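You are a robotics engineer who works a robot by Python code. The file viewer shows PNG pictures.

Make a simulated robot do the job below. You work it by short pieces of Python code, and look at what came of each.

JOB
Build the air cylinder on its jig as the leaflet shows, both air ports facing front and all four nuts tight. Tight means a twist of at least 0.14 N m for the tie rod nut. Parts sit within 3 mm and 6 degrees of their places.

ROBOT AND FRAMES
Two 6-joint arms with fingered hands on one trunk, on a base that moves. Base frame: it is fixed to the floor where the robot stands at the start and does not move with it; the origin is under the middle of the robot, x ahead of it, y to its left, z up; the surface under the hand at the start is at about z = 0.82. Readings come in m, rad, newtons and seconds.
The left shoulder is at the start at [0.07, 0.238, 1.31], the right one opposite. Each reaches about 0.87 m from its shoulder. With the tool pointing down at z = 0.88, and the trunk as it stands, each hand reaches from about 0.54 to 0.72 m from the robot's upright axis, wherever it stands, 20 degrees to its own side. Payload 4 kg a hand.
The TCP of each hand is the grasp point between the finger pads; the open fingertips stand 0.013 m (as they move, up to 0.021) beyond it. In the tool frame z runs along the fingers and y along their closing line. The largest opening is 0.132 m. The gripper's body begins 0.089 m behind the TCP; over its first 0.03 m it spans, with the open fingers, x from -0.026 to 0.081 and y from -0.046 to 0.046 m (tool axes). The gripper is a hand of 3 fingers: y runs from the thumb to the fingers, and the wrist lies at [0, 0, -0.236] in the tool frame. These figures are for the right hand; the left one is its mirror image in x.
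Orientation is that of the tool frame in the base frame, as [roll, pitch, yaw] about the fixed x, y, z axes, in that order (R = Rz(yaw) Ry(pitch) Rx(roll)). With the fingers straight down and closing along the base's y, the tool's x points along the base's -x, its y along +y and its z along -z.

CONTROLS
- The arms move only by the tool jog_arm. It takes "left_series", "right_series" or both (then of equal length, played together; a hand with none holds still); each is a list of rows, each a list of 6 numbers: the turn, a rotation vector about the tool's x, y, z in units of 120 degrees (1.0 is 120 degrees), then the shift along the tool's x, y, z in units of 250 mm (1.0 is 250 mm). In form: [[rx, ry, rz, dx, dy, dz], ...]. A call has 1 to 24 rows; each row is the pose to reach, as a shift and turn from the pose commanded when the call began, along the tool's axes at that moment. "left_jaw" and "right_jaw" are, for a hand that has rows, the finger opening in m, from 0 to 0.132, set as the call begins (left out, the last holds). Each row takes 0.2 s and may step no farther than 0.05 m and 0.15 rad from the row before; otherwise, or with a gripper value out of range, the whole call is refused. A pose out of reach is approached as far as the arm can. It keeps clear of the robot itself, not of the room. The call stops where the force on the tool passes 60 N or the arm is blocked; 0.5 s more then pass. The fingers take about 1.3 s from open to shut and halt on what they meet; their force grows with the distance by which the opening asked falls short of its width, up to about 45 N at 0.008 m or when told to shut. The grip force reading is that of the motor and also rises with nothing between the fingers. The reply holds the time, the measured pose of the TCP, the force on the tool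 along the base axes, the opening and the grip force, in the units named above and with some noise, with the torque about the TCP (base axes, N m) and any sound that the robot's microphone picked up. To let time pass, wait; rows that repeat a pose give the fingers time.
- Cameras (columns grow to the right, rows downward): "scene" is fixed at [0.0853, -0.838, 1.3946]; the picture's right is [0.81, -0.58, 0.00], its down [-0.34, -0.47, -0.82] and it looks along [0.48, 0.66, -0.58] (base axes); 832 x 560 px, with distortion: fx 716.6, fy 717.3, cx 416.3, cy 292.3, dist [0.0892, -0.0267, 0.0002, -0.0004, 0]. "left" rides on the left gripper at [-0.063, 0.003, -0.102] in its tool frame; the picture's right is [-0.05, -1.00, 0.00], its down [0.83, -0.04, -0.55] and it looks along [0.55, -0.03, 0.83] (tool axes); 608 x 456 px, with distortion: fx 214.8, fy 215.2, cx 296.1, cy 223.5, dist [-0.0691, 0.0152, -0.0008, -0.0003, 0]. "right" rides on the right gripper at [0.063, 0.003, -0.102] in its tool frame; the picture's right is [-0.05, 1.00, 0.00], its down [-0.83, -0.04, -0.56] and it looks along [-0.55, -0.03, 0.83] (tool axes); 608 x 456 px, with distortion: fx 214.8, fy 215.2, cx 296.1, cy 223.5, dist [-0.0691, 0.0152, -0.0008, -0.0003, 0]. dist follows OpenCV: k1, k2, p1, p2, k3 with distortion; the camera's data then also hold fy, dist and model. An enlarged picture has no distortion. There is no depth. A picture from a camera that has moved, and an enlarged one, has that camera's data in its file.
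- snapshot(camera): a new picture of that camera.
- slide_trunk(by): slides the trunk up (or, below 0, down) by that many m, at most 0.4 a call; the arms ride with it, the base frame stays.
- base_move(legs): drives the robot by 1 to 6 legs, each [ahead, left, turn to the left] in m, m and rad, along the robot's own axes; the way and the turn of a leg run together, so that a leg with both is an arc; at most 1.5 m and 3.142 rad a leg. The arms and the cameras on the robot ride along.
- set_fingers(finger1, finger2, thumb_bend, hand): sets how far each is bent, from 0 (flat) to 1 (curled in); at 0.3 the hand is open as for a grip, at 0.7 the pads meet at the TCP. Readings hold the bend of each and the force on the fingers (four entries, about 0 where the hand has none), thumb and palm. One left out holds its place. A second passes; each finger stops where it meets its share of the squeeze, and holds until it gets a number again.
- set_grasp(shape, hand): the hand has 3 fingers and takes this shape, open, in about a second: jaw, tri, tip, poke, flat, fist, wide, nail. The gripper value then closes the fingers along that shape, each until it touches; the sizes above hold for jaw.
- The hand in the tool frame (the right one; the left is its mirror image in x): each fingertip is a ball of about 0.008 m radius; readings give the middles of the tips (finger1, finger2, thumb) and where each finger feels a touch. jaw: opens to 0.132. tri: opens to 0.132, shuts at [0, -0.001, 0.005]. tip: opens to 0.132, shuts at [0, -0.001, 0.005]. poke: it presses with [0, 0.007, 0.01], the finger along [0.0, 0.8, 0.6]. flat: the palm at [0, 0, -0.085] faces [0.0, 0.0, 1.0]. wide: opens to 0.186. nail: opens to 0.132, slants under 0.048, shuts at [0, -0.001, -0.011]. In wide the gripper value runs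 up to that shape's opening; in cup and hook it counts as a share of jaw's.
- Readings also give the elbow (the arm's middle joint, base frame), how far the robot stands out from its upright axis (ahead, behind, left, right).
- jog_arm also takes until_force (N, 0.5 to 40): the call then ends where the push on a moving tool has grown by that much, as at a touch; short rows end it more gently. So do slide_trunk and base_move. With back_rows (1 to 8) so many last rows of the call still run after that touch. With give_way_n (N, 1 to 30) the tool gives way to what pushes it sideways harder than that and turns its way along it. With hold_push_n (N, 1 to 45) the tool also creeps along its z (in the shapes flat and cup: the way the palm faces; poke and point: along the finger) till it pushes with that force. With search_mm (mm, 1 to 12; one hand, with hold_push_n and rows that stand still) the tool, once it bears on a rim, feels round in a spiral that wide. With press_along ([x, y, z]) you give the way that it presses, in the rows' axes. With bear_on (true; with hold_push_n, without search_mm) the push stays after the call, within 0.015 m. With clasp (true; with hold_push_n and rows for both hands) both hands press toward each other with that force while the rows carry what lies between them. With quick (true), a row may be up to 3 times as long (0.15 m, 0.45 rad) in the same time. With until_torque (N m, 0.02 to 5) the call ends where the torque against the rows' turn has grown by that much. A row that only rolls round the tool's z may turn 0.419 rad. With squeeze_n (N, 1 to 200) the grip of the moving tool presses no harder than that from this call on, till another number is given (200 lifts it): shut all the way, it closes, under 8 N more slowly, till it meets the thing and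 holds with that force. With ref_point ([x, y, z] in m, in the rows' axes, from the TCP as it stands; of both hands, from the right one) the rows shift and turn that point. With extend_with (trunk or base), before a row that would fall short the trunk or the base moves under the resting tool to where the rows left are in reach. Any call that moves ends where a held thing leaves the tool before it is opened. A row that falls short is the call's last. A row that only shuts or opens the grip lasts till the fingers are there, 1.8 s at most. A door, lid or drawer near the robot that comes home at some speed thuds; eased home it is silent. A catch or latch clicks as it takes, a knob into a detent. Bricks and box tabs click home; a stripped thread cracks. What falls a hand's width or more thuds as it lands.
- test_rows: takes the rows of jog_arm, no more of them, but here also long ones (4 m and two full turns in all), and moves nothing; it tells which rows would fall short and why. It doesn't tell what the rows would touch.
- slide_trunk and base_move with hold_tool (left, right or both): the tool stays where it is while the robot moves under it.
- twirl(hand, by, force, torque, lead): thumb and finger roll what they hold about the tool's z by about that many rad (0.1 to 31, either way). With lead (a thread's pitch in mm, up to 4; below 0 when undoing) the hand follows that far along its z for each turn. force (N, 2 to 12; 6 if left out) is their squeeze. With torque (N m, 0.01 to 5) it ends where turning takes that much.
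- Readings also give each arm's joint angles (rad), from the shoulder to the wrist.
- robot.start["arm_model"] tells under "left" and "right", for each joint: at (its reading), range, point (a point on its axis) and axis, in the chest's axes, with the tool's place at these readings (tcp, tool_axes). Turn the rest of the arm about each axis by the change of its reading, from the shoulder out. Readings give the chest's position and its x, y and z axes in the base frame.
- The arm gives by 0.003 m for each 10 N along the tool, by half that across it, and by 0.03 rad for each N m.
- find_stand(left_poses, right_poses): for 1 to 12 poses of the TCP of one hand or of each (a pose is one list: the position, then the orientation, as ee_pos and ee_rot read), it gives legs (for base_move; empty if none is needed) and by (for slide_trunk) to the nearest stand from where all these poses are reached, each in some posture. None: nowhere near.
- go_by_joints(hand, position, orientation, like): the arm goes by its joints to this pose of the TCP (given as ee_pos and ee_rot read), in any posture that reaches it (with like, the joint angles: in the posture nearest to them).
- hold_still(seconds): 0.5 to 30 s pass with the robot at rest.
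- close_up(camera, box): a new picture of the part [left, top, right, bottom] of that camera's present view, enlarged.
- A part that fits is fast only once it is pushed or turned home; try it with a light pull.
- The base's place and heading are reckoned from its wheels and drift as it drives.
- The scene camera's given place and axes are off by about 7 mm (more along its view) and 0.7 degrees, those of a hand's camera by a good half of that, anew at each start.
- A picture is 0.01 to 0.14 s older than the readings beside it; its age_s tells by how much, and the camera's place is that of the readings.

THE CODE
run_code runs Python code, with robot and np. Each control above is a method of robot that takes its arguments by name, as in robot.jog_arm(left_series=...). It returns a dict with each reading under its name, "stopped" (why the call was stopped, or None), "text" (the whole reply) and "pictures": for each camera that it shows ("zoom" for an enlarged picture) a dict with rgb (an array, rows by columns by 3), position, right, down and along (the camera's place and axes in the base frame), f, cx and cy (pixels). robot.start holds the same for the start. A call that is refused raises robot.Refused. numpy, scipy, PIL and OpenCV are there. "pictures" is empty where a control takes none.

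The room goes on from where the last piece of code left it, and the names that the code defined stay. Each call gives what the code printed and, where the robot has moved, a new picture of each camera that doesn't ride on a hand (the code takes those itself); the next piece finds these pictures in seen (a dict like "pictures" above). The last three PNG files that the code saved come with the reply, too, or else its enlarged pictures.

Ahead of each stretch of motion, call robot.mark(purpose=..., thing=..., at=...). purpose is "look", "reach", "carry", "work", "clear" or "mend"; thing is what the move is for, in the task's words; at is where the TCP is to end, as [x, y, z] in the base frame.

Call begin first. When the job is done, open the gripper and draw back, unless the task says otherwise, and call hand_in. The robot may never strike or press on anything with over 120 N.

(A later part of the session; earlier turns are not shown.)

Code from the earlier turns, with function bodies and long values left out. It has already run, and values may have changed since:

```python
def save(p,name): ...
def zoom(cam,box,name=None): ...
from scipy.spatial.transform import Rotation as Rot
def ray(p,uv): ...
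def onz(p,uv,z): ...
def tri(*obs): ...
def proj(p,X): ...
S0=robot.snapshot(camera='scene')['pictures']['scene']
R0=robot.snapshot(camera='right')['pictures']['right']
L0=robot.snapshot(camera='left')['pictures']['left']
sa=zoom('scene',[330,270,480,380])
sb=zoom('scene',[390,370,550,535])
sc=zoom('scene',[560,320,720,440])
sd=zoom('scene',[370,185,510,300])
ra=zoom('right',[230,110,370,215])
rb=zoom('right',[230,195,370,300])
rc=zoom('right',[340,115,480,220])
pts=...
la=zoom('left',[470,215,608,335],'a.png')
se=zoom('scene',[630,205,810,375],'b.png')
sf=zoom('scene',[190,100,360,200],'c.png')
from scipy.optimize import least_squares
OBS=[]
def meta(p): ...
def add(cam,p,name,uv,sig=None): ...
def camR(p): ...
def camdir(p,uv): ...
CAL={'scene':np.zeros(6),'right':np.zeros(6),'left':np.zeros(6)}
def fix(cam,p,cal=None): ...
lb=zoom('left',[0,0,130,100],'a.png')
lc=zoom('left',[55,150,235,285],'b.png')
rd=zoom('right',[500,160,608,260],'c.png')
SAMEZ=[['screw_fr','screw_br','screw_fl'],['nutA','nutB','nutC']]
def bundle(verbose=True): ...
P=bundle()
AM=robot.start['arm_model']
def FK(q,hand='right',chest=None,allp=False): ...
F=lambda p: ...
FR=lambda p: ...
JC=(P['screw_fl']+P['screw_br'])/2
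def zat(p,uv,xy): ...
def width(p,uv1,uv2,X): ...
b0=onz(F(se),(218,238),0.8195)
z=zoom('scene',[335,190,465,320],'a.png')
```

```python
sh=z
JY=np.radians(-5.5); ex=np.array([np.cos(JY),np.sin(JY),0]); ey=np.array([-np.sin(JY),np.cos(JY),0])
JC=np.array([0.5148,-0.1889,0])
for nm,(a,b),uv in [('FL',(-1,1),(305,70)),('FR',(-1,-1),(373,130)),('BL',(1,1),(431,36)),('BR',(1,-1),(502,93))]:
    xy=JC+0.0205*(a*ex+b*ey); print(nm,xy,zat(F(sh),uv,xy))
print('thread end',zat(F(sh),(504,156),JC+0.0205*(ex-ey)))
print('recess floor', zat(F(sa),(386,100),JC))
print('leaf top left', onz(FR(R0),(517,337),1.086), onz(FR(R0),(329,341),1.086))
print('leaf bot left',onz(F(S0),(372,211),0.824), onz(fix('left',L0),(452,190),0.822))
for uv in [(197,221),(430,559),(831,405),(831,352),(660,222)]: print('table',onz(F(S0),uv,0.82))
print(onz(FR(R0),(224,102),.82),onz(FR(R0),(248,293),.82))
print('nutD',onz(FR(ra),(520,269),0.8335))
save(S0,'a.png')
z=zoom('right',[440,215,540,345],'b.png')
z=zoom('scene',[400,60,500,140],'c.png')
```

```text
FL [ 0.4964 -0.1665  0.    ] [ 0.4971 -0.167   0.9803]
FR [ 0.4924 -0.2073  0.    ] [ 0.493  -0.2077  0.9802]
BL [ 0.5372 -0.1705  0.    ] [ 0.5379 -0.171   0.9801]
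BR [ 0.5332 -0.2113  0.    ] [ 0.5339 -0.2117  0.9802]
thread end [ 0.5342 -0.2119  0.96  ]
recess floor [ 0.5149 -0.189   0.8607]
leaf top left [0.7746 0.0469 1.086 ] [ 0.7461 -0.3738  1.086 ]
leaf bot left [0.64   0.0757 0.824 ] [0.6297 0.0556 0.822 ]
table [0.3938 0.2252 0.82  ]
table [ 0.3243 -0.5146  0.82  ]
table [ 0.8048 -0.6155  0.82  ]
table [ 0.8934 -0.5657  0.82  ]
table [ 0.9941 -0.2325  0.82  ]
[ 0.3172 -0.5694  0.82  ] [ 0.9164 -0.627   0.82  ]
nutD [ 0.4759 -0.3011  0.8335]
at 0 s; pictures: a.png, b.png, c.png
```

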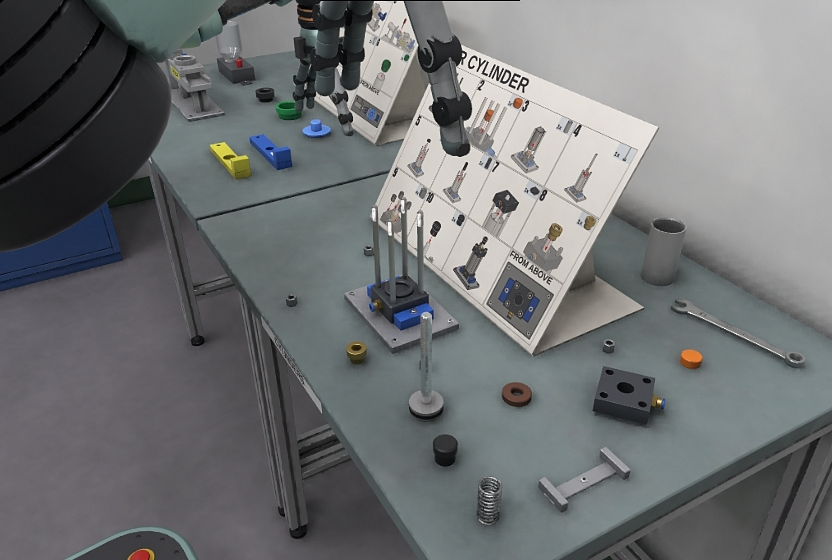

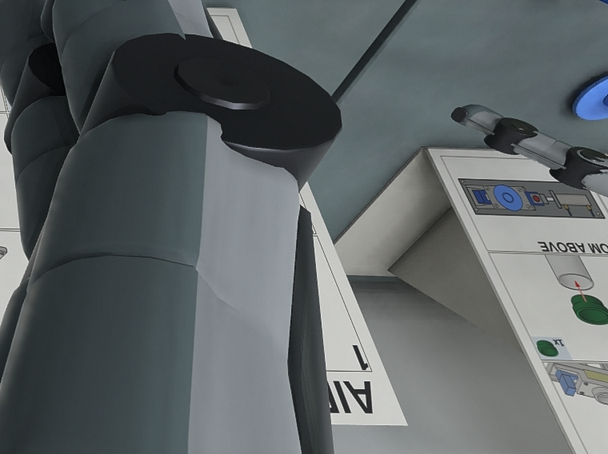

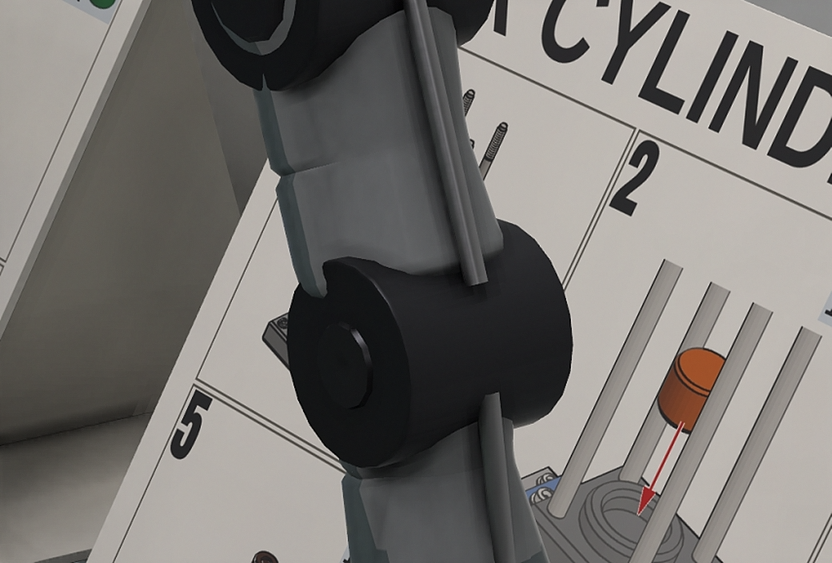

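```python
z1=zoom('scene',[280,0,480,160],'a.png')
z2=zoom('right',[60,195,260,456],'b.png')
z3=zoom('left',[350,195,500,456],'c.png')
for uv in [(345,62),(400,62),(445,50),(341,20)]: print([onz(FR(R0),uv,h) for h in (0.0,0.15,0.3)])
for uv in [(297,535),(197,343)]: print('leg',onz(F(S0),uv,0))
for uv in [(55,186),(0,210),(3,100)]: print('thing',onz(FR(R0),uv,0))
print('wall',onz(FR(R0),(150,196),0),onz(FR(R0),(230,200),0))
print('base',tri((F(S0),(141,556)),(FR(R0),(433,32))))
```

```text
[array([ 0.2131, -0.1727,  0.    ]), array([ 0.2222, -0.2006,  0.15  ]), array([ 0.2312, -0.2285,  0.3   ])]
[array([ 0.2218,  0.1069, -0.    ]), array([0.2299, 0.0471, 0.15  ]), array([ 0.238 , -0.0127,  0.3   ])]
[array([0.1772, 0.3253, 0.    ]), array([0.1904, 0.2405, 0.15  ]), array([0.2035, 0.1558, 0.3   ])]
[array([ 0.0471, -0.2001,  0.    ]), array([ 0.0751, -0.2249,  0.15  ]), array([ 0.1031, -0.2497,  0.3   ])]
leg [0.4584 0.1831 0.    ]
leg [0.5384 0.997  0.    ]
thing [ 0.7711 -2.1575  0.    ]
thing [ 0.9366 -2.7452  0.    ]
thing [ 0.2525 -2.0837  0.    ]
wall [ 0.8915 -1.4822  0.    ] [ 0.9561 -0.9179  0.    ]
base (array([0.144 , 0.1062, 0.2777]), [0.0010874585013849489, 0.0010874585013849265])
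at 0 s; pictures: a.png, b.png, c.png
```

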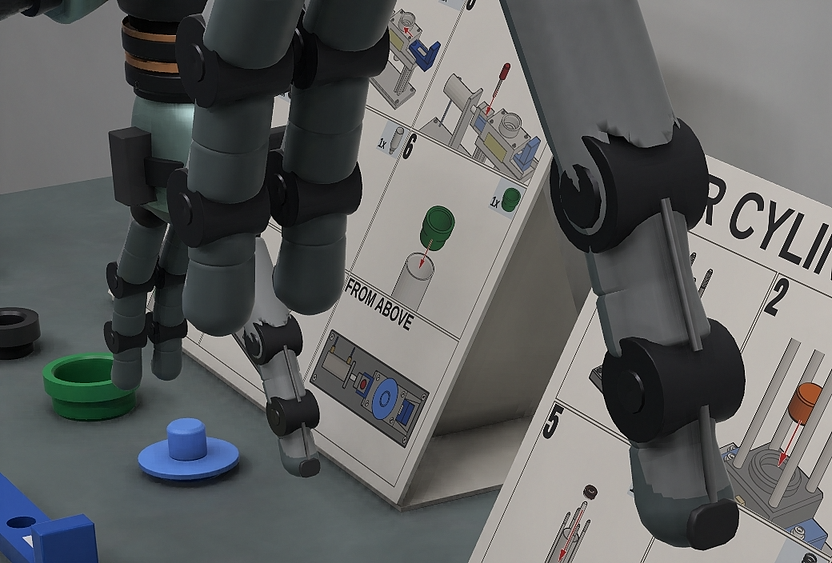

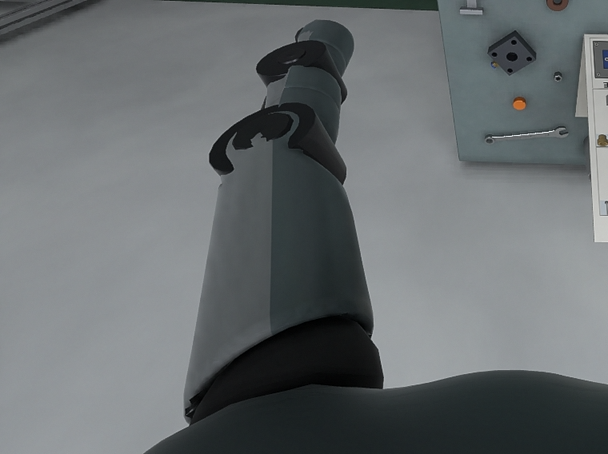

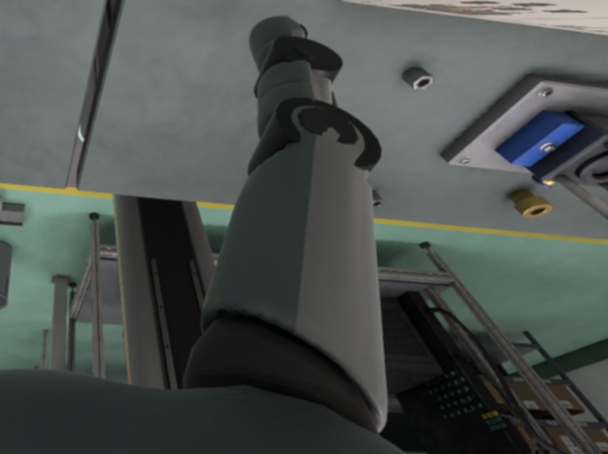

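```python
def Rof(r,h='right'): return Rot.from_euler('xyz',r[h+'_ee_rot']).as_matrix()
st=robot.start; p0=np.array(st['right_ee_pos']); Rt0=Rof(st)
tool=lambda X:(Rt0.T@(np.array(X)-p0))
for nm,a,b in [('PIP',(577,195),(264,127)),('DIP',(627,392),(291,59)),('tip',(680,502),(325,44))]:
    X,e=tri((F(z1),a),(FR(z2),b)); print(nm,tool(X),e)
def onx(p,uv,x):
    o,d=ray(p,uv); o=tool(o); d=Rt0.T@d; return o+d*(x-o[0])/d[0]
for uv in [(264,127),(291,59),(209,158),(313,118),(257,68),(330,50),(325,20)]: print(uv,onx(FR(z2),uv,0.011))
for uv in [(352,45),(297,38),(345,180),(373,330),(185,410)]: print(uv,onx(FR(z2),uv,0.0))
for uv in [(196,62),(187,207)]: print(onx(F(z1),uv,0.023))
print(onx(F(z1),(219,300),0.012),onx(F(z1),(310,283),-0.012))
print('w',width(F(z1),(183,295),(255,300),p0+[0,.074,0]),width(F(z1),(168,200),(272,205),p0+[0,.074,0.02]),width(F(z1),(188,145),(270,155),p0+[0,.074,0.02]))
```

```text
PIP [ 0.0098 -0.0585 -0.0484] [0.0006865546491771935, 0.0006865546491770124]
DIP [ 0.0081 -0.0717 -0.0178] [0.00028465693407313985, 0.00028465693407302205]
tip [-0.0005 -0.0762  0.0035] [0.00012198836800230566, 0.00012198836800253159]
(264, 127) [ 0.011  -0.0575 -0.0486]
(291, 59) [ 0.011  -0.0675 -0.0226]
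(209, 158) [ 0.011  -0.0633 -0.0566]
(313, 118) [ 0.011  -0.0478 -0.0464]
(257, 68) [ 0.011  -0.0747 -0.0263]
(330, 50) [ 0.011  -0.0582 -0.0188]
(325, 20) [ 0.011  -0.0696 -0.0001]
(352, 45) [ 0.     -0.0648  0.001 ]
(297, 38) [ 0.     -0.0889  0.0076]
(345, 180) [ 0.     -0.0407 -0.0547]
(373, 330) [ 0.     -0.0235 -0.0816]
(185, 410) [ 0.     -0.0459 -0.0901]
[ 0.023   0.0493 -0.0521]
[ 0.023   0.0586 -0.0216]
[0.012  0.0687 0.0027] [-0.012   0.0707  0.0044]
w 0.01563394221886579 0.022124688875958986 0.01740522392229678
at 0 s; pictures: none, as the robot has not moved
```

```python
Rz=lambda a:Rot.from_euler('z',a).as_matrix()
Ry=lambda a:Rot.from_euler('y',a).as_matrix()
Rx=lambda a:Rot.from_euler('x',a).as_matrix()
D0=np.diag([-1.,1,-1])
rad=np.radians
def ori(yaw,tilt=0,roll=0):
    # yaw: heading (deg) in which the hand camera looks / the tool leans forward; tilt: tool z leans toward that heading; roll about tool z
    return Rz(rad(yaw))@Ry(-rad(tilt))@D0@Rz(rad(roll))
print(ori(0,30)[:,2])
JI=[0,1,3,4,5,6]; RNG=np.array(AM['right']['range'])
def IK(p,R,stand,q0,hand='right'):
    bx,by,h,tz=stand; Rb=Rz(h); pl=Rb.T@(np.array(p)-[bx,by,0]); Rl=Rb.T@R
    def f(x):
        q=np.zeros(7); q[JI]=x; a,b=FK(q,hand,[0.001,0,tz]); return np.r_[a-pl,0.3*Rot.from_matrix(b@Rl.T).as_rotvec()]
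    s=least_squares(f,np.array(q0)[JI],method='lm',max_nfev=300); q=np.zeros(7); q[JI]=s.x
    return q,np.linalg.norm(s.fun)
def marg(q): return min(min(q[i]-RNG[i,0],RNG[i,1]-q[i]) for i in JI)
def armpts(q,stand):
    bx,by,h,tz=stand; _,_,ps=FK(q,'right',[0.001,0,tz],True); return ps@Rz(h).T+[bx,by,0]
qn=[0.5,0.3,0,1.2,0,1.6,0]
print(IK([0.6,-0.238,0.9],ori(0),(0,0,0,1.31),[0.5,0,0,1.2,0,-1.6,-1.57]))
print(IK([0.6,-0.238,0.9],ori(0),(0,0,0,1.31),[0.5,0,0,1.2,0,-1.6,1.57]))
# follow from the start pose
def follow(q,p0,R0_,p1,R1,stand,n=10,pr=True):
    rv=Rot.from_matrix(R1@R0_.T).as_rotvec()
    for s in np.linspace(0,1,n+1)[1:]:
        q,e=IK(np.array(p0)*(1-s)+s*np.array(p1),Rot.from_rotvec(rv*s).as_matrix()@R0_,stand,q)
        if pr: print(q,round(e,4),round(marg(q),2))
    return q
q=follow(st['right_joint angles'],p0,Rt0,[0.5,-0.45,0.95],ori(0),(0,0,0,1.31))
```

```text
[ 0.5    0.    -0.866]
(array([ 0.6617,  0.0035,  0.    ,  1.1895,  0.004 , -1.8539, -1.5717]), np.float64(3.77985665502402e-16))
(array([ 0.6617,  0.0035,  0.    ,  1.1895,  0.004 , -1.8539, -1.5717]), np.float64(4.169635638645183e-16))
[ 0.4875  1.3437  0.      2.0743 -1.5063  2.1045  2.1483] 0.0 -0.1
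[ 0.4471  1.2646  0.      2.0502 -1.6153  2.1077  2.108 ] 0.0 -0.1
[ 0.4201  1.1729  0.      2.017  -1.7355  2.1213  2.0564] 0.0 -0.11
[ 0.4011  1.0801  0.      1.9749 -1.8608  2.1319  1.993 ] 0.0 -0.12
[ 0.3886  0.9908  0.      1.9243 -1.9867  2.1336  1.9205] 0.0 -0.13
[ 0.382   0.9069  0.      1.8651 -2.1092  2.1237  1.8429] 0.0 -0.12
[ 0.3812  0.8293  0.      1.7974 -2.225   2.1013  1.7645] 0.0 -0.09
[ 0.3864  0.7583  0.      1.721  -2.3317  2.0668  1.6885] 0.0 -0.06
[ 0.398   0.6936  0.      1.6355 -2.4278  2.021   1.6172] 0.0 -0.01
[ 0.4163  0.635   0.      1.5399 -2.5133  1.965   1.5515] 0.0 0.04
at 0 s; pictures: none, as the robot has not moved
```

```python
def aik(p,R,stand,br):
    bx,by,h,tz=stand; Rb=Rz(h); pl=Rb.T@(np.array(p,float)-[bx,by,0]); Rl=Rb.T@R
    w=pl-0.236*Rl[:,2]-np.array([0.0675,-0.2365,tz]); d=np.linalg.norm(w)
    l1=np.hypot(.3205,.0305); l2=np.hypot(.3155,.03); a1=np.arctan2(.0305,.3205); a2=np.arctan2(.03,.3155)
    c=(d*d-l1*l1-l2*l2)/(2*l1*l2)
    if c>1: return None
    j4=np.arccos(max(c,-1))+a1+a2
    A=.3205+.3155*np.cos(j4)+.03*np.sin(j4); B=.0305+.3155*np.sin(j4)-.03*np.cos(j4)
    s=-w[1]/A
    if abs(s)>1: return None
    j2=np.arcsin(s); j1=np.arctan2(w[0],-w[2])-np.arctan2(B,A*np.cos(j2))
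    M=Ry(-j1)@Rx(-j2)@Ry(-j4)   # forearm frame: -z along the forearm
    T=M.T@Rl; z=T[:,2]; j6=np.arccos(np.clip(-z[2],-1,1))*br
    # branch -1: j5=0 when the tool bends toward -x of the forearm frame
    j5=np.arctan2(z[1]*br,z[0]*br)
    U=(Rz(j5)@Ry(-j6)).T@T
    j7=np.arctan2(U[1,1],U[0,1])
    j7=(-j7+np.pi)%(2*np.pi)-np.pi
    return np.array([j1,j2,0,j4,j5,j6,j7])
print(aik(p0,Rt0,(0.003,-0.0017,0,1.309),1),st['right_joint angles'])
print(aik([0.6,-0.238,0.9],ori(0),(0,0,0,1.31),-1))
for br in (1,-1):
    q=aik([0.6,-0.4,0.9],ori(30,20),(0,0,0,1.31),br); print(q,FK(q,'right',[0.001,0,1.31]),ori(30,20))
```

```text
[0.5361 1.4339 0.     2.1019 1.386  2.0955 2.188 ] [0.469, 1.564, 0.0, 2.112, -1.323, 1.972, 2.164]
[ 0.6629  0.0032  0.      1.1927 -0.0027 -1.8556 -1.572 ]
[0.4659 0.4969 0.     1.3206 2.48   1.5318 0.9467] (array([ 0.5382, -0.6549,  1.0256]), array([[-0.9388, -0.3429,  0.0345],
       [-0.1722,  0.38  , -0.9088],
       [ 0.2985, -0.8591, -0.4158]])) [[-0.8138 -0.5     0.2962]
 [-0.4698  0.866   0.171 ]
 [-0.342   0.     -0.9397]]
[ 0.4659  0.4969  0.      1.3206 -0.6616 -1.5318 -2.1949] (array([ 0.5382, -0.6551,  1.0256]), array([[-0.9388, -0.3428,  0.0344],
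       [-0.1721,  0.3799, -0.9089],
       [ 0.2985, -0.8591, -0.4157]])) [[-0.8138 -0.5     0.2962]
 [-0.4698  0.866   0.171 ]
 [-0.342   0.     -0.9397]]
at 0 s; pictures: none, as the robot has not moved
```

```python
_aik=aik
def aik(p,R,stand,br):
    q=_aik(p,R,stand,br)
    if q is not None: q[4]*=-1
    return q
q=aik([0.6,-0.4,0.9],ori(30,20),(0,0,0,1.31),-1); print(q,FK(q,'right',[0.001,0,1.31]))
def m6(q):
    if q is None: return -1
    return min(min(q[i]-RNG[i,0],RNG[i,1]-q[i]) for i in (0,1,4,5)) if q[3]>0.45 and q[3]<2.45 else -0.5
poses=dict(bump=([.741,-.481,.83],ori(0)),jlow=([.515,-.189,.90],ori(0)),jmid=([.515,-.189,1.0],ori(0)),jhi=([.515,-.189,1.115],ori(0)),
 barrel=([.864,-.334,.89],ori(45,45)),spring=([.397,-.511,.86],ori(0)),piston=([.434,-.36,.945],ori(0)),head=([.62,-.482,.835],ori(0)),
 nutA=([.408,-.083,.83],ori(0)),nutB=([.565,-.033,.83],ori(0)),nutC=([.68,-.407,.83],ori(0)),bush=([.417,-.238,.84],ori(0)))
TZ=np.arange(1.29,1.495,0.04)
res=[]
import time; t0=time.time()
for br in (-1,1):
  for h in range(0,75,10):
    for bx in np.arange(-0.05,0.2,0.04):
      for by in np.arange(-0.5,0.0,0.05):
        ms=[]
        for k,(p,R) in poses.items():
            ms.append(max(m6(aik(p,R,(bx,by,rad(h),tz),br)) for tz in TZ))
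            if ms[-1]<-0.25: break
        if len(ms)==len(poses): res.append((min(ms),br,h,round(bx,2),round(by,2),np.round(ms,2)))
res.sort(key=lambda a:-a[0]); print(time.time()-t0,list(poses))
for r in res[:25]: print(r)
print([r for r in res if r[1]==1][:5])
```

```text
[ 0.4659  0.4969  0.      1.3206  0.6616 -1.5318 -2.1949] (array([ 0.6007, -0.4001,  0.9019]), array([[-0.8128, -0.5001,  0.2987],
       [-0.4703,  0.866 ,  0.17  ],
       [-0.3436, -0.0023, -0.9391]]))
5.739316701889038 ['bump', 'jlow', 'jmid', 'jhi', 'barrel', 'spring', 'piston', 'head', 'nutA', 'nutB', 'nutC', 'bush']
(np.float64(0.13674261530934073), -1, 70, np.float64(-0.05), np.float64(-0.45), array([0.88, 0.59, 0.35, 0.14, 1.02, 0.16, 0.49, 0.81, 0.54, 0.6 , 0.96, 0.7 ]))
(np.float64(0.10556698643854778), -1, 40, np.float64(-0.01), np.float64(-0.15), array([0.62, 0.53, 0.29, 0.11, 1.09, 0.12, 0.2 , 1.04, 0.35, 0.49, 0.92, 0.74]))
(np.float64(0.10107258518182438), -1, 60, np.float64(-0.05), np.float64(-0.35), array([0.8 , 0.56, 0.32, 0.1 , 1.12, 0.12, 0.41, 0.92, 0.46, 0.58, 0.93, 0.7 ]))
(np.float64(0.09088870385344716), -1, 50, np.float64(-0.05), np.float64(-0.25), array([0.65, 0.54, 0.3 , 0.09, 1.18, 0.13, 0.34, 1.05, 0.42, 0.57, 0.82, 0.71]))
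(np.float64(0.08074135401091098), -1, 70, np.float64(-0.01), np.float64(-0.45), array([0.94, 0.55, 0.3 , 0.08, 0.97, 0.14, 0.48, 0.65, 0.47, 0.64, 1.03, 0.65]))
(np.float64(0.05940746906262939), -1, 50, np.float64(-0.01), np.float64(-0.25), array([0.81, 0.52, 0.27, 0.06, 1.12, 0.06, 0.28, 0.89, 0.35, 0.53, 1.02, 0.66]))
(np.float64(0.04982157011915955), -1, 60, np.float64(-0.01), np.float64(-0.35), array([0.92, 0.52, 0.27, 0.05, 1.04, 0.08, 0.37, 0.73, 0.38, 0.58, 1.01, 0.63]))
(np.float64(0.03358713423265747), -1, 70, np.float64(-0.05), np.float64(-0.4), array([0.93, 0.63, 0.47, 0.46, 0.65, 0.03, 0.21, 0.71, 0.59, 0.6 , 1.01, 0.75]))
(np.float64(0.02905382196916162), -1, 40, np.float64(0.03), np.float64(-0.15), array([0.79, 0.52, 0.28, 0.1 , 1.16, 0.03, 0.1 , 0.95, 0.28, 0.44, 1.  , 0.66]))
(np.float64(0.027033863446405793), 1, 70, np.float64(-0.05), np.float64(-0.4), array([0.93, 0.46, 0.47, 0.46, 0.9 , 0.03, 0.21, 0.71, 0.03, 0.1 , 0.89, 0.52]))
(np.float64(0.017981382852961136), -1, 70, np.float64(-0.01), np.float64(-0.4), array([0.81, 0.59, 0.42, 0.41, 0.65, 0.02, 0.23, 0.54, 0.51, 0.66, 1.01, 0.72]))
(np.float64(0.008888417276913918), -1, 60, np.float64(-0.05), np.float64(-0.3), array([0.83, 0.61, 0.54, 0.51, 0.9 , 0.01, 0.08, 0.86, 0.53, 0.67, 0.98, 0.76]))
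(np.float64(0.006240279453980202), -1, 70, np.float64(0.03), np.float64(-0.4), array([1.05, 0.55, 0.35, 0.35, 0.57, 0.01, 0.26, 0.41, 0.43, 0.65, 0.81, 0.63]))
(np.float64(0.004097173529674869), -1, 50, np.float64(0.03), np.float64(-0.25), array([0.98, 0.5 , 0.24, 0.  , 1.04, 0.01, 0.23, 0.71, 0.27, 0.47, 0.99, 0.6 ]))
(np.float64(0.003737616547842215), -1, 70, np.float64(0.03), np.float64(-0.45), array([1.1 , 0.52, 0.25, 0.  , 0.95, 0.13, 0.47, 0.54, 0.39, 0.61, 0.95, 0.56]))
(np.float64(-0.005924122836793666), -1, 70, np.float64(0.07), np.float64(-0.4), array([ 0.74,  0.52,  0.28,  0.11,  0.5 , -0.01,  0.26,  0.33,  0.34,  0.59,  0.68,  0.53]))
(np.float64(-0.015003163718732893), -1, 70, np.float64(-0.01), np.float64(-0.5), array([ 0.91,  0.56,  0.27, -0.02,  1.24,  0.28,  0.57,  0.79,  0.43,  0.52,  1.  ,  0.58]))
(np.float64(-0.018170047513052623), -1, 60, np.float64(-0.05), np.float64(-0.4), array([ 0.8 ,  0.55,  0.26, -0.02,  1.35,  0.25,  0.63,  1.01,  0.41,  0.59,  0.91,  0.62]))
(np.float64(-0.0266761342577988), -1, 60, np.float64(0.03), np.float64(-0.35), array([ 1.01,  0.5 ,  0.23, -0.03,  0.96,  0.05,  0.35,  0.59,  0.31,  0.53,  0.99,  0.56]))
(np.float64(-0.027215013891899176), -1, 60, np.float64(-0.01), np.float64(-0.3), array([ 0.96,  0.58,  0.61,  0.55,  0.79, -0.03,  0.1 ,  0.65,  0.45,  0.63,  1.06,  0.73]))
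(np.float64(-0.03723245974178235), -1, 40, np.float64(0.07), np.float64(-0.15), array([ 0.88,  0.51,  0.26,  0.07,  1.05, -0.04,  0.04,  0.75,  0.2 ,  0.39,  0.98,  0.58]))
(np.float64(-0.051932846064919325), 1, 60, np.float64(-0.05), np.float64(-0.3), array([ 0.83,  0.43,  0.54,  0.51,  1.24,  0.01,  0.08,  0.86, -0.05,  0.06,  0.9 ,  0.6 ]))
(np.float64(-0.05259289325952077), -1, 50, np.float64(-0.05), np.float64(-0.3), array([ 0.7 ,  0.52,  0.24, -0.05,  1.2 ,  0.24,  0.58,  1.01,  0.35,  0.51,  0.78,  0.62]))
(np.float64(-0.05404294315194491), -1, 60, np.float64(0.03), np.float64(-0.3), array([ 0.96,  0.55,  0.44,  0.42,  0.67, -0.05,  0.12,  0.49,  0.36,  0.58,  0.89,  0.63]))
(np.float64(-0.058220858120950236), -1, 70, np.float64(0.11), np.float64(-0.4), array([ 0.57,  0.49,  0.21, -0.06,  0.51, -0.02,  0.26,  0.26,  0.25,  0.53,  0.58,  0.39]))
[(np.float64(0.027033863446405793), 1, 70, np.float64(-0.05), np.float64(-0.4), array([0.93, 0.46, 0.47, 0.46, 0.9 , 0.03, 0.21, 0.71, 0.03, 0.1 , 0.89, 0.52])), (np.float64(-0.051932846064919325), 1, 60, np.float64(-0.05), np.float64(-0.3), array([ 0.83,  0.43,  0.54,  0.51,  1.24,  0.01,  0.08,  0.86, -0.05,  0.06,  0.9 ,  0.6 ])), (np.float64(-0.0822202324682364), 1, 40, np.float64(0.07), np.float64(-0.4), array([ 0.35,  0.06,  0.05, -0.08,  0.75,  0.06, -0.03,  0.43, -0.08, -0.06,  0.21,  0.06])), (np.float64(-0.08374232962073336), 1, 70, np.float64(-0.05), np.float64(-0.45), array([ 0.88,  0.31,  0.34,  0.14,  1.08,  0.16,  0.49,  0.81, -0.08, -0.03,  0.88,  0.31])), (np.float64(-0.08913148886209576), 1, 60, np.float64(0.07), np.float64(-0.3), array([ 0.9 ,  0.25,  0.29,  0.28,  1.02, -0.08,  0.12,  0.37,  0.02, -0.09,  0.73, -0.05]))]
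at 0 s; pictures: none, as the robot has not moved
```

```python
def m6(q):
    if q is None: return -1
    return min([min(q[i]-RNG[i,0],RNG[i,1]-q[i]) for i in (0,1,4,5)]+[(q[3]-0.45),2.45-q[3]])
poses['barrel']=([.864,-.334,.89],ori(50,45)); poses['jhi']=([.515,-.189,1.11],ori(0)); poses['spring']=([.397,-.511,.86],ori(0))
TZ=[1.25,1.31,1.37,1.43,1.49]
res=[]
for h in range(25,60,5):
    for bx in np.arange(-0.05,0.08,0.02):
      for by in np.arange(-0.32,-0.06,0.02):
        ms=[]
        for k,(p,R) in poses.items():
            ms.append(max(m6(aik(p,R,(bx,by,rad(h),tz),-1)) for tz in TZ))
            if ms[-1]<0: break
        if len(ms)==len(poses): res.append((round(float(min(ms)),2),h,round(float(bx),2),round(float(by),2),np.round(ms,2)))
res.sort(key=lambda a:-a[0]); print(list(poses))
for r in res[:25]: print(r)
for uv in [(0,290),(120,260),(150,195)]: print('cab',onz(F(S0),uv,0))
for uv in [(150,160),(197,221)]: print('tab',onz(F(S0),uv,0.82))
print('post',onz(F(S0),(200,110),0.83))
z=zoom('scene',[240,300,420,550],'a.png')
```

```text
['bump', 'jlow', 'jmid', 'jhi', 'barrel', 'spring', 'piston', 'head', 'nutA', 'nutB', 'nutC', 'bush']
(0.12, 35, 0.01, -0.1, array([0.3 , 0.53, 0.3 , 0.15, 0.18, 0.13, 0.12, 0.73, 0.34, 0.46, 0.67, 0.71]))
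(0.11, 50, -0.05, -0.24, array([0.32, 0.55, 0.32, 0.14, 0.15, 0.11, 0.29, 0.54, 0.44, 0.47, 0.71, 0.73]))
(0.1, 40, -0.01, -0.14, array([0.32, 0.54, 0.32, 0.17, 0.19, 0.1 , 0.13, 0.66, 0.37, 0.51, 0.78, 0.73]))
(0.1, 45, -0.03, -0.2, array([0.37, 0.53, 0.29, 0.1 , 0.23, 0.11, 0.28, 0.61, 0.38, 0.45, 0.79, 0.73]))
(0.1, 55, -0.05, -0.3, array([0.47, 0.55, 0.31, 0.1 , 0.33, 0.12, 0.37, 0.64, 0.44, 0.45, 0.78, 0.7 ]))
(0.08, 45, -0.03, -0.18, array([0.31, 0.55, 0.34, 0.21, 0.16, 0.08, 0.14, 0.57, 0.42, 0.53, 0.73, 0.76]))
(0.08, 55, -0.03, -0.3, array([0.44, 0.53, 0.29, 0.08, 0.51, 0.09, 0.35, 0.64, 0.4 , 0.48, 0.73, 0.68]))
(0.07, 45, -0.01, -0.2, array([0.53, 0.52, 0.28, 0.09, 0.43, 0.07, 0.23, 0.66, 0.34, 0.5 , 0.79, 0.69]))
(0.07, 50, -0.05, -0.22, array([0.27, 0.57, 0.37, 0.26, 0.08, 0.07, 0.14, 0.49, 0.48, 0.45, 0.69, 0.76]))
(0.07, 50, -0.03, -0.24, array([0.5 , 0.54, 0.31, 0.14, 0.38, 0.07, 0.25, 0.65, 0.4 , 0.44, 0.82, 0.72]))
(0.07, 55, -0.05, -0.28, array([0.44, 0.57, 0.35, 0.19, 0.3 , 0.07, 0.26, 0.61, 0.47, 0.49, 0.77, 0.73]))
(0.06, 40, -0.01, -0.16, array([0.39, 0.52, 0.27, 0.06, 0.26, 0.13, 0.26, 0.69, 0.33, 0.47, 0.7 , 0.71]))
(0.06, 40, 0.01, -0.14, array([0.49, 0.53, 0.31, 0.18, 0.39, 0.06, 0.07, 0.61, 0.34, 0.48, 0.79, 0.69]))
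(0.06, 50, -0.05, -0.26, array([0.37, 0.54, 0.28, 0.06, 0.2 , 0.15, 0.4 , 0.6 , 0.4 , 0.5 , 0.76, 0.7 ]))
(0.06, 55, -0.01, -0.3, array([0.59, 0.52, 0.27, 0.06, 0.54, 0.06, 0.32, 0.56, 0.36, 0.45, 0.81, 0.64]))
(0.05, 40, 0.01, -0.16, array([0.55, 0.51, 0.26, 0.05, 0.45, 0.08, 0.21, 0.66, 0.3 , 0.45, 0.73, 0.68]))
(0.04, 35, 0.03, -0.1, array([0.48, 0.53, 0.3 , 0.17, 0.38, 0.08, 0.04, 0.61, 0.31, 0.44, 0.72, 0.66]))
(0.04, 40, 0.03, -0.16, array([0.68, 0.5 , 0.25, 0.04, 0.6 , 0.04, 0.17, 0.71, 0.26, 0.42, 0.8 , 0.65]))
(0.04, 45, -0.01, -0.18, array([0.48, 0.55, 0.33, 0.22, 0.38, 0.04, 0.1 , 0.62, 0.38, 0.53, 0.82, 0.73]))
(0.04, 45, 0.01, -0.2, array([0.67, 0.51, 0.27, 0.07, 0.58, 0.04, 0.2 , 0.66, 0.31, 0.48, 0.78, 0.66]))
(0.04, 50, -0.03, -0.26, array([0.53, 0.52, 0.27, 0.04, 0.41, 0.11, 0.36, 0.68, 0.37, 0.46, 0.77, 0.67]))
(0.04, 50, -0.03, -0.22, array([0.45, 0.56, 0.36, 0.29, 0.33, 0.04, 0.11, 0.61, 0.43, 0.5 , 0.75, 0.76]))
(0.04, 50, -0.01, -0.24, array([0.47, 0.53, 0.3 , 0.12, 0.54, 0.04, 0.22, 0.62, 0.36, 0.52, 0.74, 0.68]))
(0.04, 55, -0.03, -0.28, array([0.41, 0.55, 0.33, 0.18, 0.48, 0.04, 0.23, 0.59, 0.43, 0.46, 0.69, 0.72]))
(0.03, 35, 0.01, -0.12, array([0.38, 0.51, 0.25, 0.03, 0.26, 0.15, 0.25, 0.78, 0.3 , 0.42, 0.62, 0.7 ]))
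cab [0.1182 1.6744 0.    ]
cab [0.4995 1.6312 0.    ]
cab [0.7627 2.0833 0.    ]
tab [0.4139 0.5088 0.82  ]
tab [0.3938 0.2252 0.82  ]
post [0.584  0.6798 0.83  ]
at 0 s; pictures: a.png
```

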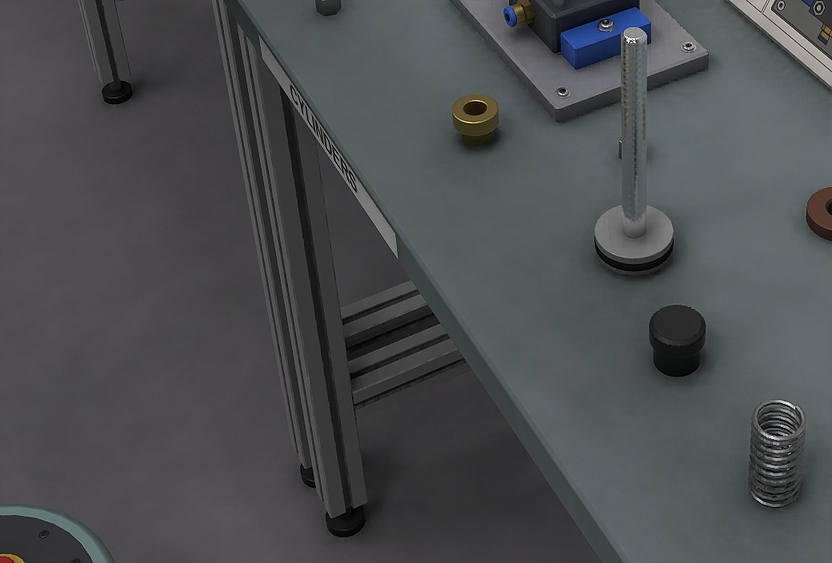

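```python
ST1=(0.025,-0.16,rad(40),1.309)
def torobot(p,R,stand):
    Rb=Rz(stand[2]); return Rb.T@(np.array(p)-[stand[0],stand[1],0]),Rb.T@R
for pw in ([0.70,-0.48,1.0],[0.66,-0.47,1.05]):
    qg=aik(pw,ori(0),ST1,-1); pr,Rr=torobot(pw,ori(0),ST1); print(qg,pr,m6(qg))
    qs=np.array(st['right_joint angles'])
    for s in np.linspace(0,1,9):
        a,b=FK(qs*(1-s)+qg*s); d=pr-p0; t=np.clip((a-p0)@d/(d@d),0,1); print(a,b[:,2],round(np.linalg.norm(a-p0-t*d),3))
for nm,p,R in [('bump',[.741,-.481,.83],ori(0)),('barrel',[.864,-.334,.885],ori(50,45)),('barrel',[.864,-.334,.885],ori(45,55)),('jl',[.515,-.189,.875],ori(-5,40)),('jh',[.515,-.189,1.06],ori(-5,45)),('jv',[.515,-.189,1.0],ori(-5))]:
    for tz in (1.26,1.31,1.4,1.49):
        q=aik(p,R,ST1[:3]+(tz,),-1); print(nm,tz,q,round(m6(q),2))
```

```text
None [ 0.3114 -0.679   1.    ] -1
Traceback (most recent call last):
  File "code18", line 9, in <module>
    a,b=FK(qs*(1-s)+qg*s); d=pr-p0; t=np.clip((a-p0)@d/(d@d),0,1); print(a,b[:,2],round(np.linalg.norm(a-p0-t*d),3))
                    ~~^~
TypeError: unsupported operand type(s) for *: 'NoneType' and 'float'
at 0 s; pictures: none, as the robot has not moved
```

```python
def m6(q):
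    if q is None: return -1
    return min([min(q[i]-RNG[i,0],RNG[i,1]-q[i]) for i in (0,1,4,5)]+[(q[3]-0.45),2.45-q[3],1.25-q[1],abs(q[5])-0.25])
def search(groups,hs,bxs,bys,TZ):
    res=[]
    for h in hs:
        for bx in bxs:
            for by in bys:
                ms=[];ts=[]
                for g in groups:
                    v=[min(m6(aik(p,R,(bx,by,rad(h),tz),-1)) for p,R in g) for tz in TZ]
                    ms.append(max(v)); ts.append(TZ[int(np.argmax(v))])
                    if ms[-1]<0.03: break
                if len(ms)==len(groups): res.append((round(float(min(ms)),2),h,round(float(bx),2),round(float(by),2),np.round(ms,2),ts))
    res.sort(key=lambda a:-a[0]); return res
G1=[[([.741,-.481,.83],ori(0)),([.70,-.48,.95],ori(0))],
    [([.864,-.334,.885],ori(50,45)),([.80,-.42,.92],ori(45,45))],
    [([.515,-.189,.875],ori(-5,40)),([.515,-.189,1.06],ori(-5,45)),([.515,-.189,1.0],ori(-5)),([.55,-.35,1.02],ori(-5)),([.55,-.35,1.05],ori(10,45))]]
for r in search(G1,range(10,50,5),np.arange(0.02,0.2,0.03),np.arange(-0.3,0.0,0.03),[1.31,1.37,1.43,1.49])[:14]: print(r)
G2=[[([.515,-.189,1.11],ori(0)),([.515,-.189,.98],ori(0)),([.434,-.36,.945],ori(0)),([.46,-.31,1.04],ori(0)),([.48,-.26,1.11],ori(0))],
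    [([.397,-.511,.86],ori(0)),([.43,-.42,.98],ori(0)),([.47,-.3,1.05],ori(0))],
    [([.62,-.482,.835],ori(0))],[([.68,-.407,.83],ori(0))],[([.408,-.083,.83],ori(0)),([.565,-.033,.83],ori(0)),([.42,-.1,.95],ori(0))]]
print()
for r in search(G2,range(10,65,5),np.arange(-0.16,0.04,0.03),np.arange(-0.4,0.05,0.03),[1.31,1.37,1.43,1.49])[:14]: print(r)
```

```text
(-0.04, 25, 0.05, -0.12, array([ 0.19,  0.18, -0.04]), [1.31, 1.31, 1.49])
(-0.07, 30, 0.02, -0.18, array([ 0.2 ,  0.13, -0.07]), [1.31, 1.31, 1.49])
(-0.07, 35, 0.02, -0.21, array([ 0.15,  0.07, -0.07]), [1.37, 1.31, 1.49])
(-0.08, 30, 0.05, -0.15, array([ 0.13,  0.07, -0.08]), [1.37, 1.31, 1.49])
(-0.09, 45, 0.02, -0.3, array([ 0.11,  0.07, -0.09]), [1.43, 1.37, 1.49])
(-0.12, 20, 0.08, -0.09, array([ 0.25,  0.27, -0.12]), [1.31, 1.31, 1.49])
(-0.14, 40, 0.02, -0.27, array([ 0.05,  0.19, -0.14]), [1.37, 1.37, 1.49])
(-0.16, 15, 0.11, -0.06, array([ 0.22,  0.33, -0.16]), [1.31, 1.31, 1.49])
(-0.17, 35, 0.02, -0.24, array([ 0.23,  0.13, -0.17]), [1.37, 1.31, 1.49])
(-0.19, 30, 0.02, -0.21, array([ 0.25,  0.2 , -0.19]), [1.31, 1.31, 1.49])
(-0.2, 25, 0.05, -0.15, array([ 0.26,  0.27, -0.2 ]), [1.31, 1.31, 1.49])
(-0.2, 25, 0.08, -0.12, array([ 0.18,  0.15, -0.2 ]), [1.37, 1.37, 1.49])
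(-0.2, 40, 0.02, -0.3, array([ 0.16,  0.21, -0.2 ]), [1.37, 1.37, 1.49])
(-0.22, 40, 0.05, -0.24, array([ 0.06,  0.04, -0.22]), [1.43, 1.37, 1.49])

(-1.0, 55, -0.13, -0.4, array([ 0.06,  0.15,  0.34,  0.05, -1.  ]), [1.49, 1.49, 1.37, 1.31, 1.31])
at 0 s; pictures: none, as the robot has not moved
```

```python
import matplotlib
```

```text
Traceback (most recent call last):
  File "code20", line 2, in <module>
    import matplotlib
ModuleNotFoundError: No module named 'matplotlib'
at 0 s; pictures: none, as the robot has not moved
```

```python
def m7(q):
    if q is None: return -1
    return min([min(q[i]-RNG[i,0],RNG[i,1]-q[i]) for i in (0,1,4,5)]+[(q[3]-0.3),2.51-q[3]])
for dz in (0.15,0.22,0.28,0.35,0.43):
    print('dz',dz,'(TCP z at top trunk',round(1.494-dz-0.236,3),')  cols lateral out',np.round(np.arange(-0.2,0.51,0.05),2))
    for fx in np.arange(0.6,0.04,-0.05):
        s=''
        for l in np.arange(-0.2,0.51,0.05):
            m=m7(aik([0.0675+fx,-0.2365-l,1.3-dz-0.236],ori(0),(0,0,0,1.3),-1)); s+='    .' if m<=-0.99 else '%5d'%round(m*100)
        print('%.2f'%fx,s)
```

```text
dz 0.15 (TCP z at top trunk 1.108 )  cols lateral out [-0.2  -0.15 -0.1  -0.05 -0.    0.05  0.1   0.15  0.2   0.25  0.3   0.35  0.4   0.45  0.5 ]
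0.60     .    7   23   32   33   34   28    7    .    .    .    .    .    .    .
0.55     3   11   17   14   14   14   17   21   27   34    .    .    .    .    .
0.50    -5    5    5    2    1    2    5    9   14   21   29   25    .    .    .
0.45   -14   -3   -3   -6   -8   -6   -3    2    9   15   21   28   37    .    .
0.40   -28  -14   -7  -13  -15  -13   -7    1   10   18   24   29   33   37    .
0.35   -47  -29   -8  -16  -20  -16   -6    7   21   32   40   43   42   41   25
0.30   -84  -54  -24  -16  -23  -16    2   25   49    .    .    .    .   62   50
0.25     .    .  -51  -10  -23  -10   19    .    .    .    .    .    .    .    .
0.20     .    .    .  -24  -20    0    .    .    .    .    .    .    .    .    .
0.15     .    .    .  -61  -14  -13    .    .    .    .    .    .    .    .    .
0.10     .    .    .    .  -25    .    .    .    .    .    .    .    .    .    .
0.05     .    .    .    .  -32    .    .    .    .    .    .    .    .    .    .
dz 0.22 (TCP z at top trunk 1.038 )  cols lateral out [-0.2  -0.15 -0.1  -0.05 -0.    0.05  0.1   0.15  0.2   0.25  0.3   0.35  0.4   0.45  0.5 ]
0.60     .    .    .    .    .    .    .    .    .    .    .    .    .    .    .
0.55     6   13   22   31   33   34   37   42   30    .    .    .    .    .    .
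0.50    -1    8   18   21   21   21   24   28   33   40   33    .    .    .    .
0.45    -9    2   13   13   12   13   16   21   26   32   38   47    .    .    .
0.40   -19   -7    8    8    6    8   12   18   25   32   37   43   49    .    .
0.35   -33  -18    0    5    3    5   12   21   31   39   46   50   52   48    .
0.30   -52  -33  -11    5    1    5   16   30   45   59   67   70   67   62   33
0.25   -87  -56  -25    7    3    9   26   40   49    .    .    .    .   78   58
0.20     .    .  -46   -3    7   16   21    .    .    .    .    .    .    .   57
0.15     .    .  -83  -15    4    5   10    .    .    .    .    .    .    .    .
0.10     .    .    .  -30   -5   -3    .    .    .    .    .    .    .    .    .
0.05     .    .    .  -44  -10   -8    .    .    .    .    .    .    .    .    .
dz 0.28 (TCP z at top trunk 0.978 )  cols lateral out [-0.2  -0.15 -0.1  -0.05 -0.    0.05  0.1   0.15  0.2   0.25  0.3   0.35  0.4   0.45  0.5 ]
0.60     .    .    .    .    .    .    .    .    .    .    .    .    .    .    .
0.55     .   11   23   32   40   39   30   11    .    .    .    .    .    .    .
0.50     3   11   20   30   39   40   42   46   52   30    .    .    .    .    .
0.45    -3    6   17   28   30   31   33   37   42   48   50   11    .    .    .
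0.40   -11    0   12   26   24   26   29   34   39   45   51   57   20    .    .
0.35   -21   -9    6   23   22   23   28   34   42   48   54   59   58   11    .
0.30   -34  -19   -1   19   21   23   30   40   50   59   65   69   69   50    .
0.25   -50  -32  -10   15   23   27   36   50   64   71   70   74   85   71   30
0.20   -73  -48  -20    9   28   33   37   43   48   35    .    .   43   67   52
0.15     .  -70  -33    3   22   23   28   31    .    .    .    .    .    .   62
0.10     .    .  -46   -3   15   16   21    .    .    .    .    .    .    .   18
0.05     .    .  -58   -7   10   11    0    .    .    .    .    .    .    .    .
dz 0.35 (TCP z at top trunk 0.908 )  cols lateral out [-0.2  -0.15 -0.1  -0.05 -0.    0.05  0.1   0.15  0.2   0.25  0.3   0.35  0.4   0.45  0.5 ]
0.60     .    .    .    .    .    .    .    .    .    .    .    .    .    .    .
0.55     .    .    .    .    .    .    .    .    .    .    .    .    .    .    .
0.50     .   15   23   31   40   47   40   25    .    .    .    .    .    .    .
0.45     3   11   20   30   40   50   56   60   55   34    .    .    .    .    .
0.40    -3    6   17   28   40   48   50   54   59   64   49    7    .    .    .
0.35   -10    1   13   26   40   45   48   52   58   63   69   53    7    .    .
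0.30   -18   -6    8   24   40   45   49   55   61   68   73   76   49    .    .
0.25   -27  -13    3   21   40   47   53   60   69   77   82   85   70   34    .
0.20   -37  -21   -2   18   40   52   59   66   64   63   65   70   81   55    .
0.15   -47  -29   -8   15   40   47   51   48   44   41   41   45   56   68   25
0.10   -57  -37  -13   13   38   37   34   30   24   19   16   20   31   50   40
0.05   -65  -42  -17   11   23   21   18   13    5   -3   -9   -6    7   28   47
dz 0.43 (TCP z at top trunk 0.828 )  cols lateral out [-0.2  -0.15 -0.1  -0.05 -0.    0.05  0.1   0.15  0.2   0.25  0.3   0.35  0.4   0.45  0.5 ]
0.60     .    .    .    .    .    .    .    .    .    .    .    .    .    .    .
0.55     .    .    .    .    .    .    .    .    .    .    .    .    .    .    .
0.50     .    .    .    .    .    .    .    .    .    .    .    .    .    .    .
0.45     .    .   22   32   34   32   22    .    .    .    .    .    .    .    .
0.40     5   13   21   31   40   50   59   53   37   -2    .    .    .    .    .
0.35     1    9   19   29   40   51   62   71   68   51   22    .    .    .    .
0.30    -4    5   16   28   40   52   64   75   81   75   55   22    .    .    .
0.25    -9    1   13   26   40   54   67   79   84   89   75   51   -2    .    .
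0.20   -14   -3   10   25   40   56   70   77   79   82   87   68   37    .    .
0.15   -19   -7    7   23   40   57   62   62   63   65   69   78   53    .    .
0.10   -23  -10    5   22   40   48   48   48   48   49   53   60   63   22    .
0.05   -26  -12    4   21   35   35   35   34   34   35   38   45   58   32    .
at 0 s; pictures: none, as the robot has not moved
```

```python
def m6(q):
    if q is None: return -1
    return min([min(q[i]-RNG[i,0],RNG[i,1]-q[i]) for i in JI if i!=3]+[(q[3]-0.45),2.45-q[3],1.25-q[1],abs(q[5])-0.25])
for nm,az in (('front',-5.5),('right',84.5)):
    G1=[[([.741,-.481,.83],ori(45,40)),([.741,-.481,.83],ori(0)),([.864,-.334,.885],ori(50,45)),([.80,-.42,.92],ori(45,45))],
        [([.515,-.189,.875],ori(az,40)),([.515,-.189,1.0],ori(az,40)),([.58,-.35,.98],ori((az+45)/2,40))]]
    print(nm)
    for r in search(G1,range(10,55,5),np.arange(-0.01,0.17,0.03),np.arange(-0.3,0.0,0.03),[1.31,1.37,1.43,1.49])[:8]: print(r)
```

```text
front
(0.11, 25, 0.05, -0.12, array([0.18, 0.11]), [1.31, 1.49])
(0.1, 40, 0.02, -0.24, array([0.14, 0.1 ]), [1.37, 1.49])
(0.09, 25, 0.08, -0.09, array([0.09, 0.16]), [1.31, 1.49])
(0.09, 40, -0.01, -0.27, array([0.09, 0.12]), [1.31, 1.49])
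(0.08, 20, 0.11, -0.06, array([0.08, 0.13]), [1.31, 1.49])
(0.07, 30, 0.02, -0.18, array([0.13, 0.07]), [1.31, 1.49])
(0.07, 30, 0.05, -0.15, array([0.07, 0.08]), [1.31, 1.49])
(0.07, 35, 0.02, -0.21, array([0.07, 0.08]), [1.31, 1.49])
right
(0.33, 25, 0.05, -0.3, array([0.39, 0.33]), [1.31, 1.37])
(0.32, 30, 0.05, -0.3, array([0.36, 0.32]), [1.31, 1.43])
(0.32, 30, 0.08, -0.3, array([0.37, 0.32]), [1.37, 1.43])
(0.29, 30, 0.11, -0.3, array([0.31, 0.29]), [1.43, 1.43])
(0.27, 20, 0.08, -0.24, array([0.37, 0.27]), [1.31, 1.37])
(0.27, 25, 0.05, -0.27, array([0.4 , 0.27]), [1.31, 1.37])
(0.27, 30, 0.02, -0.3, array([0.27, 0.31]), [1.31, 1.43])
(0.26, 25, 0.08, -0.3, array([0.38, 0.26]), [1.37, 1.37])
at 0 s; pictures: none, as the robot has not moved
```

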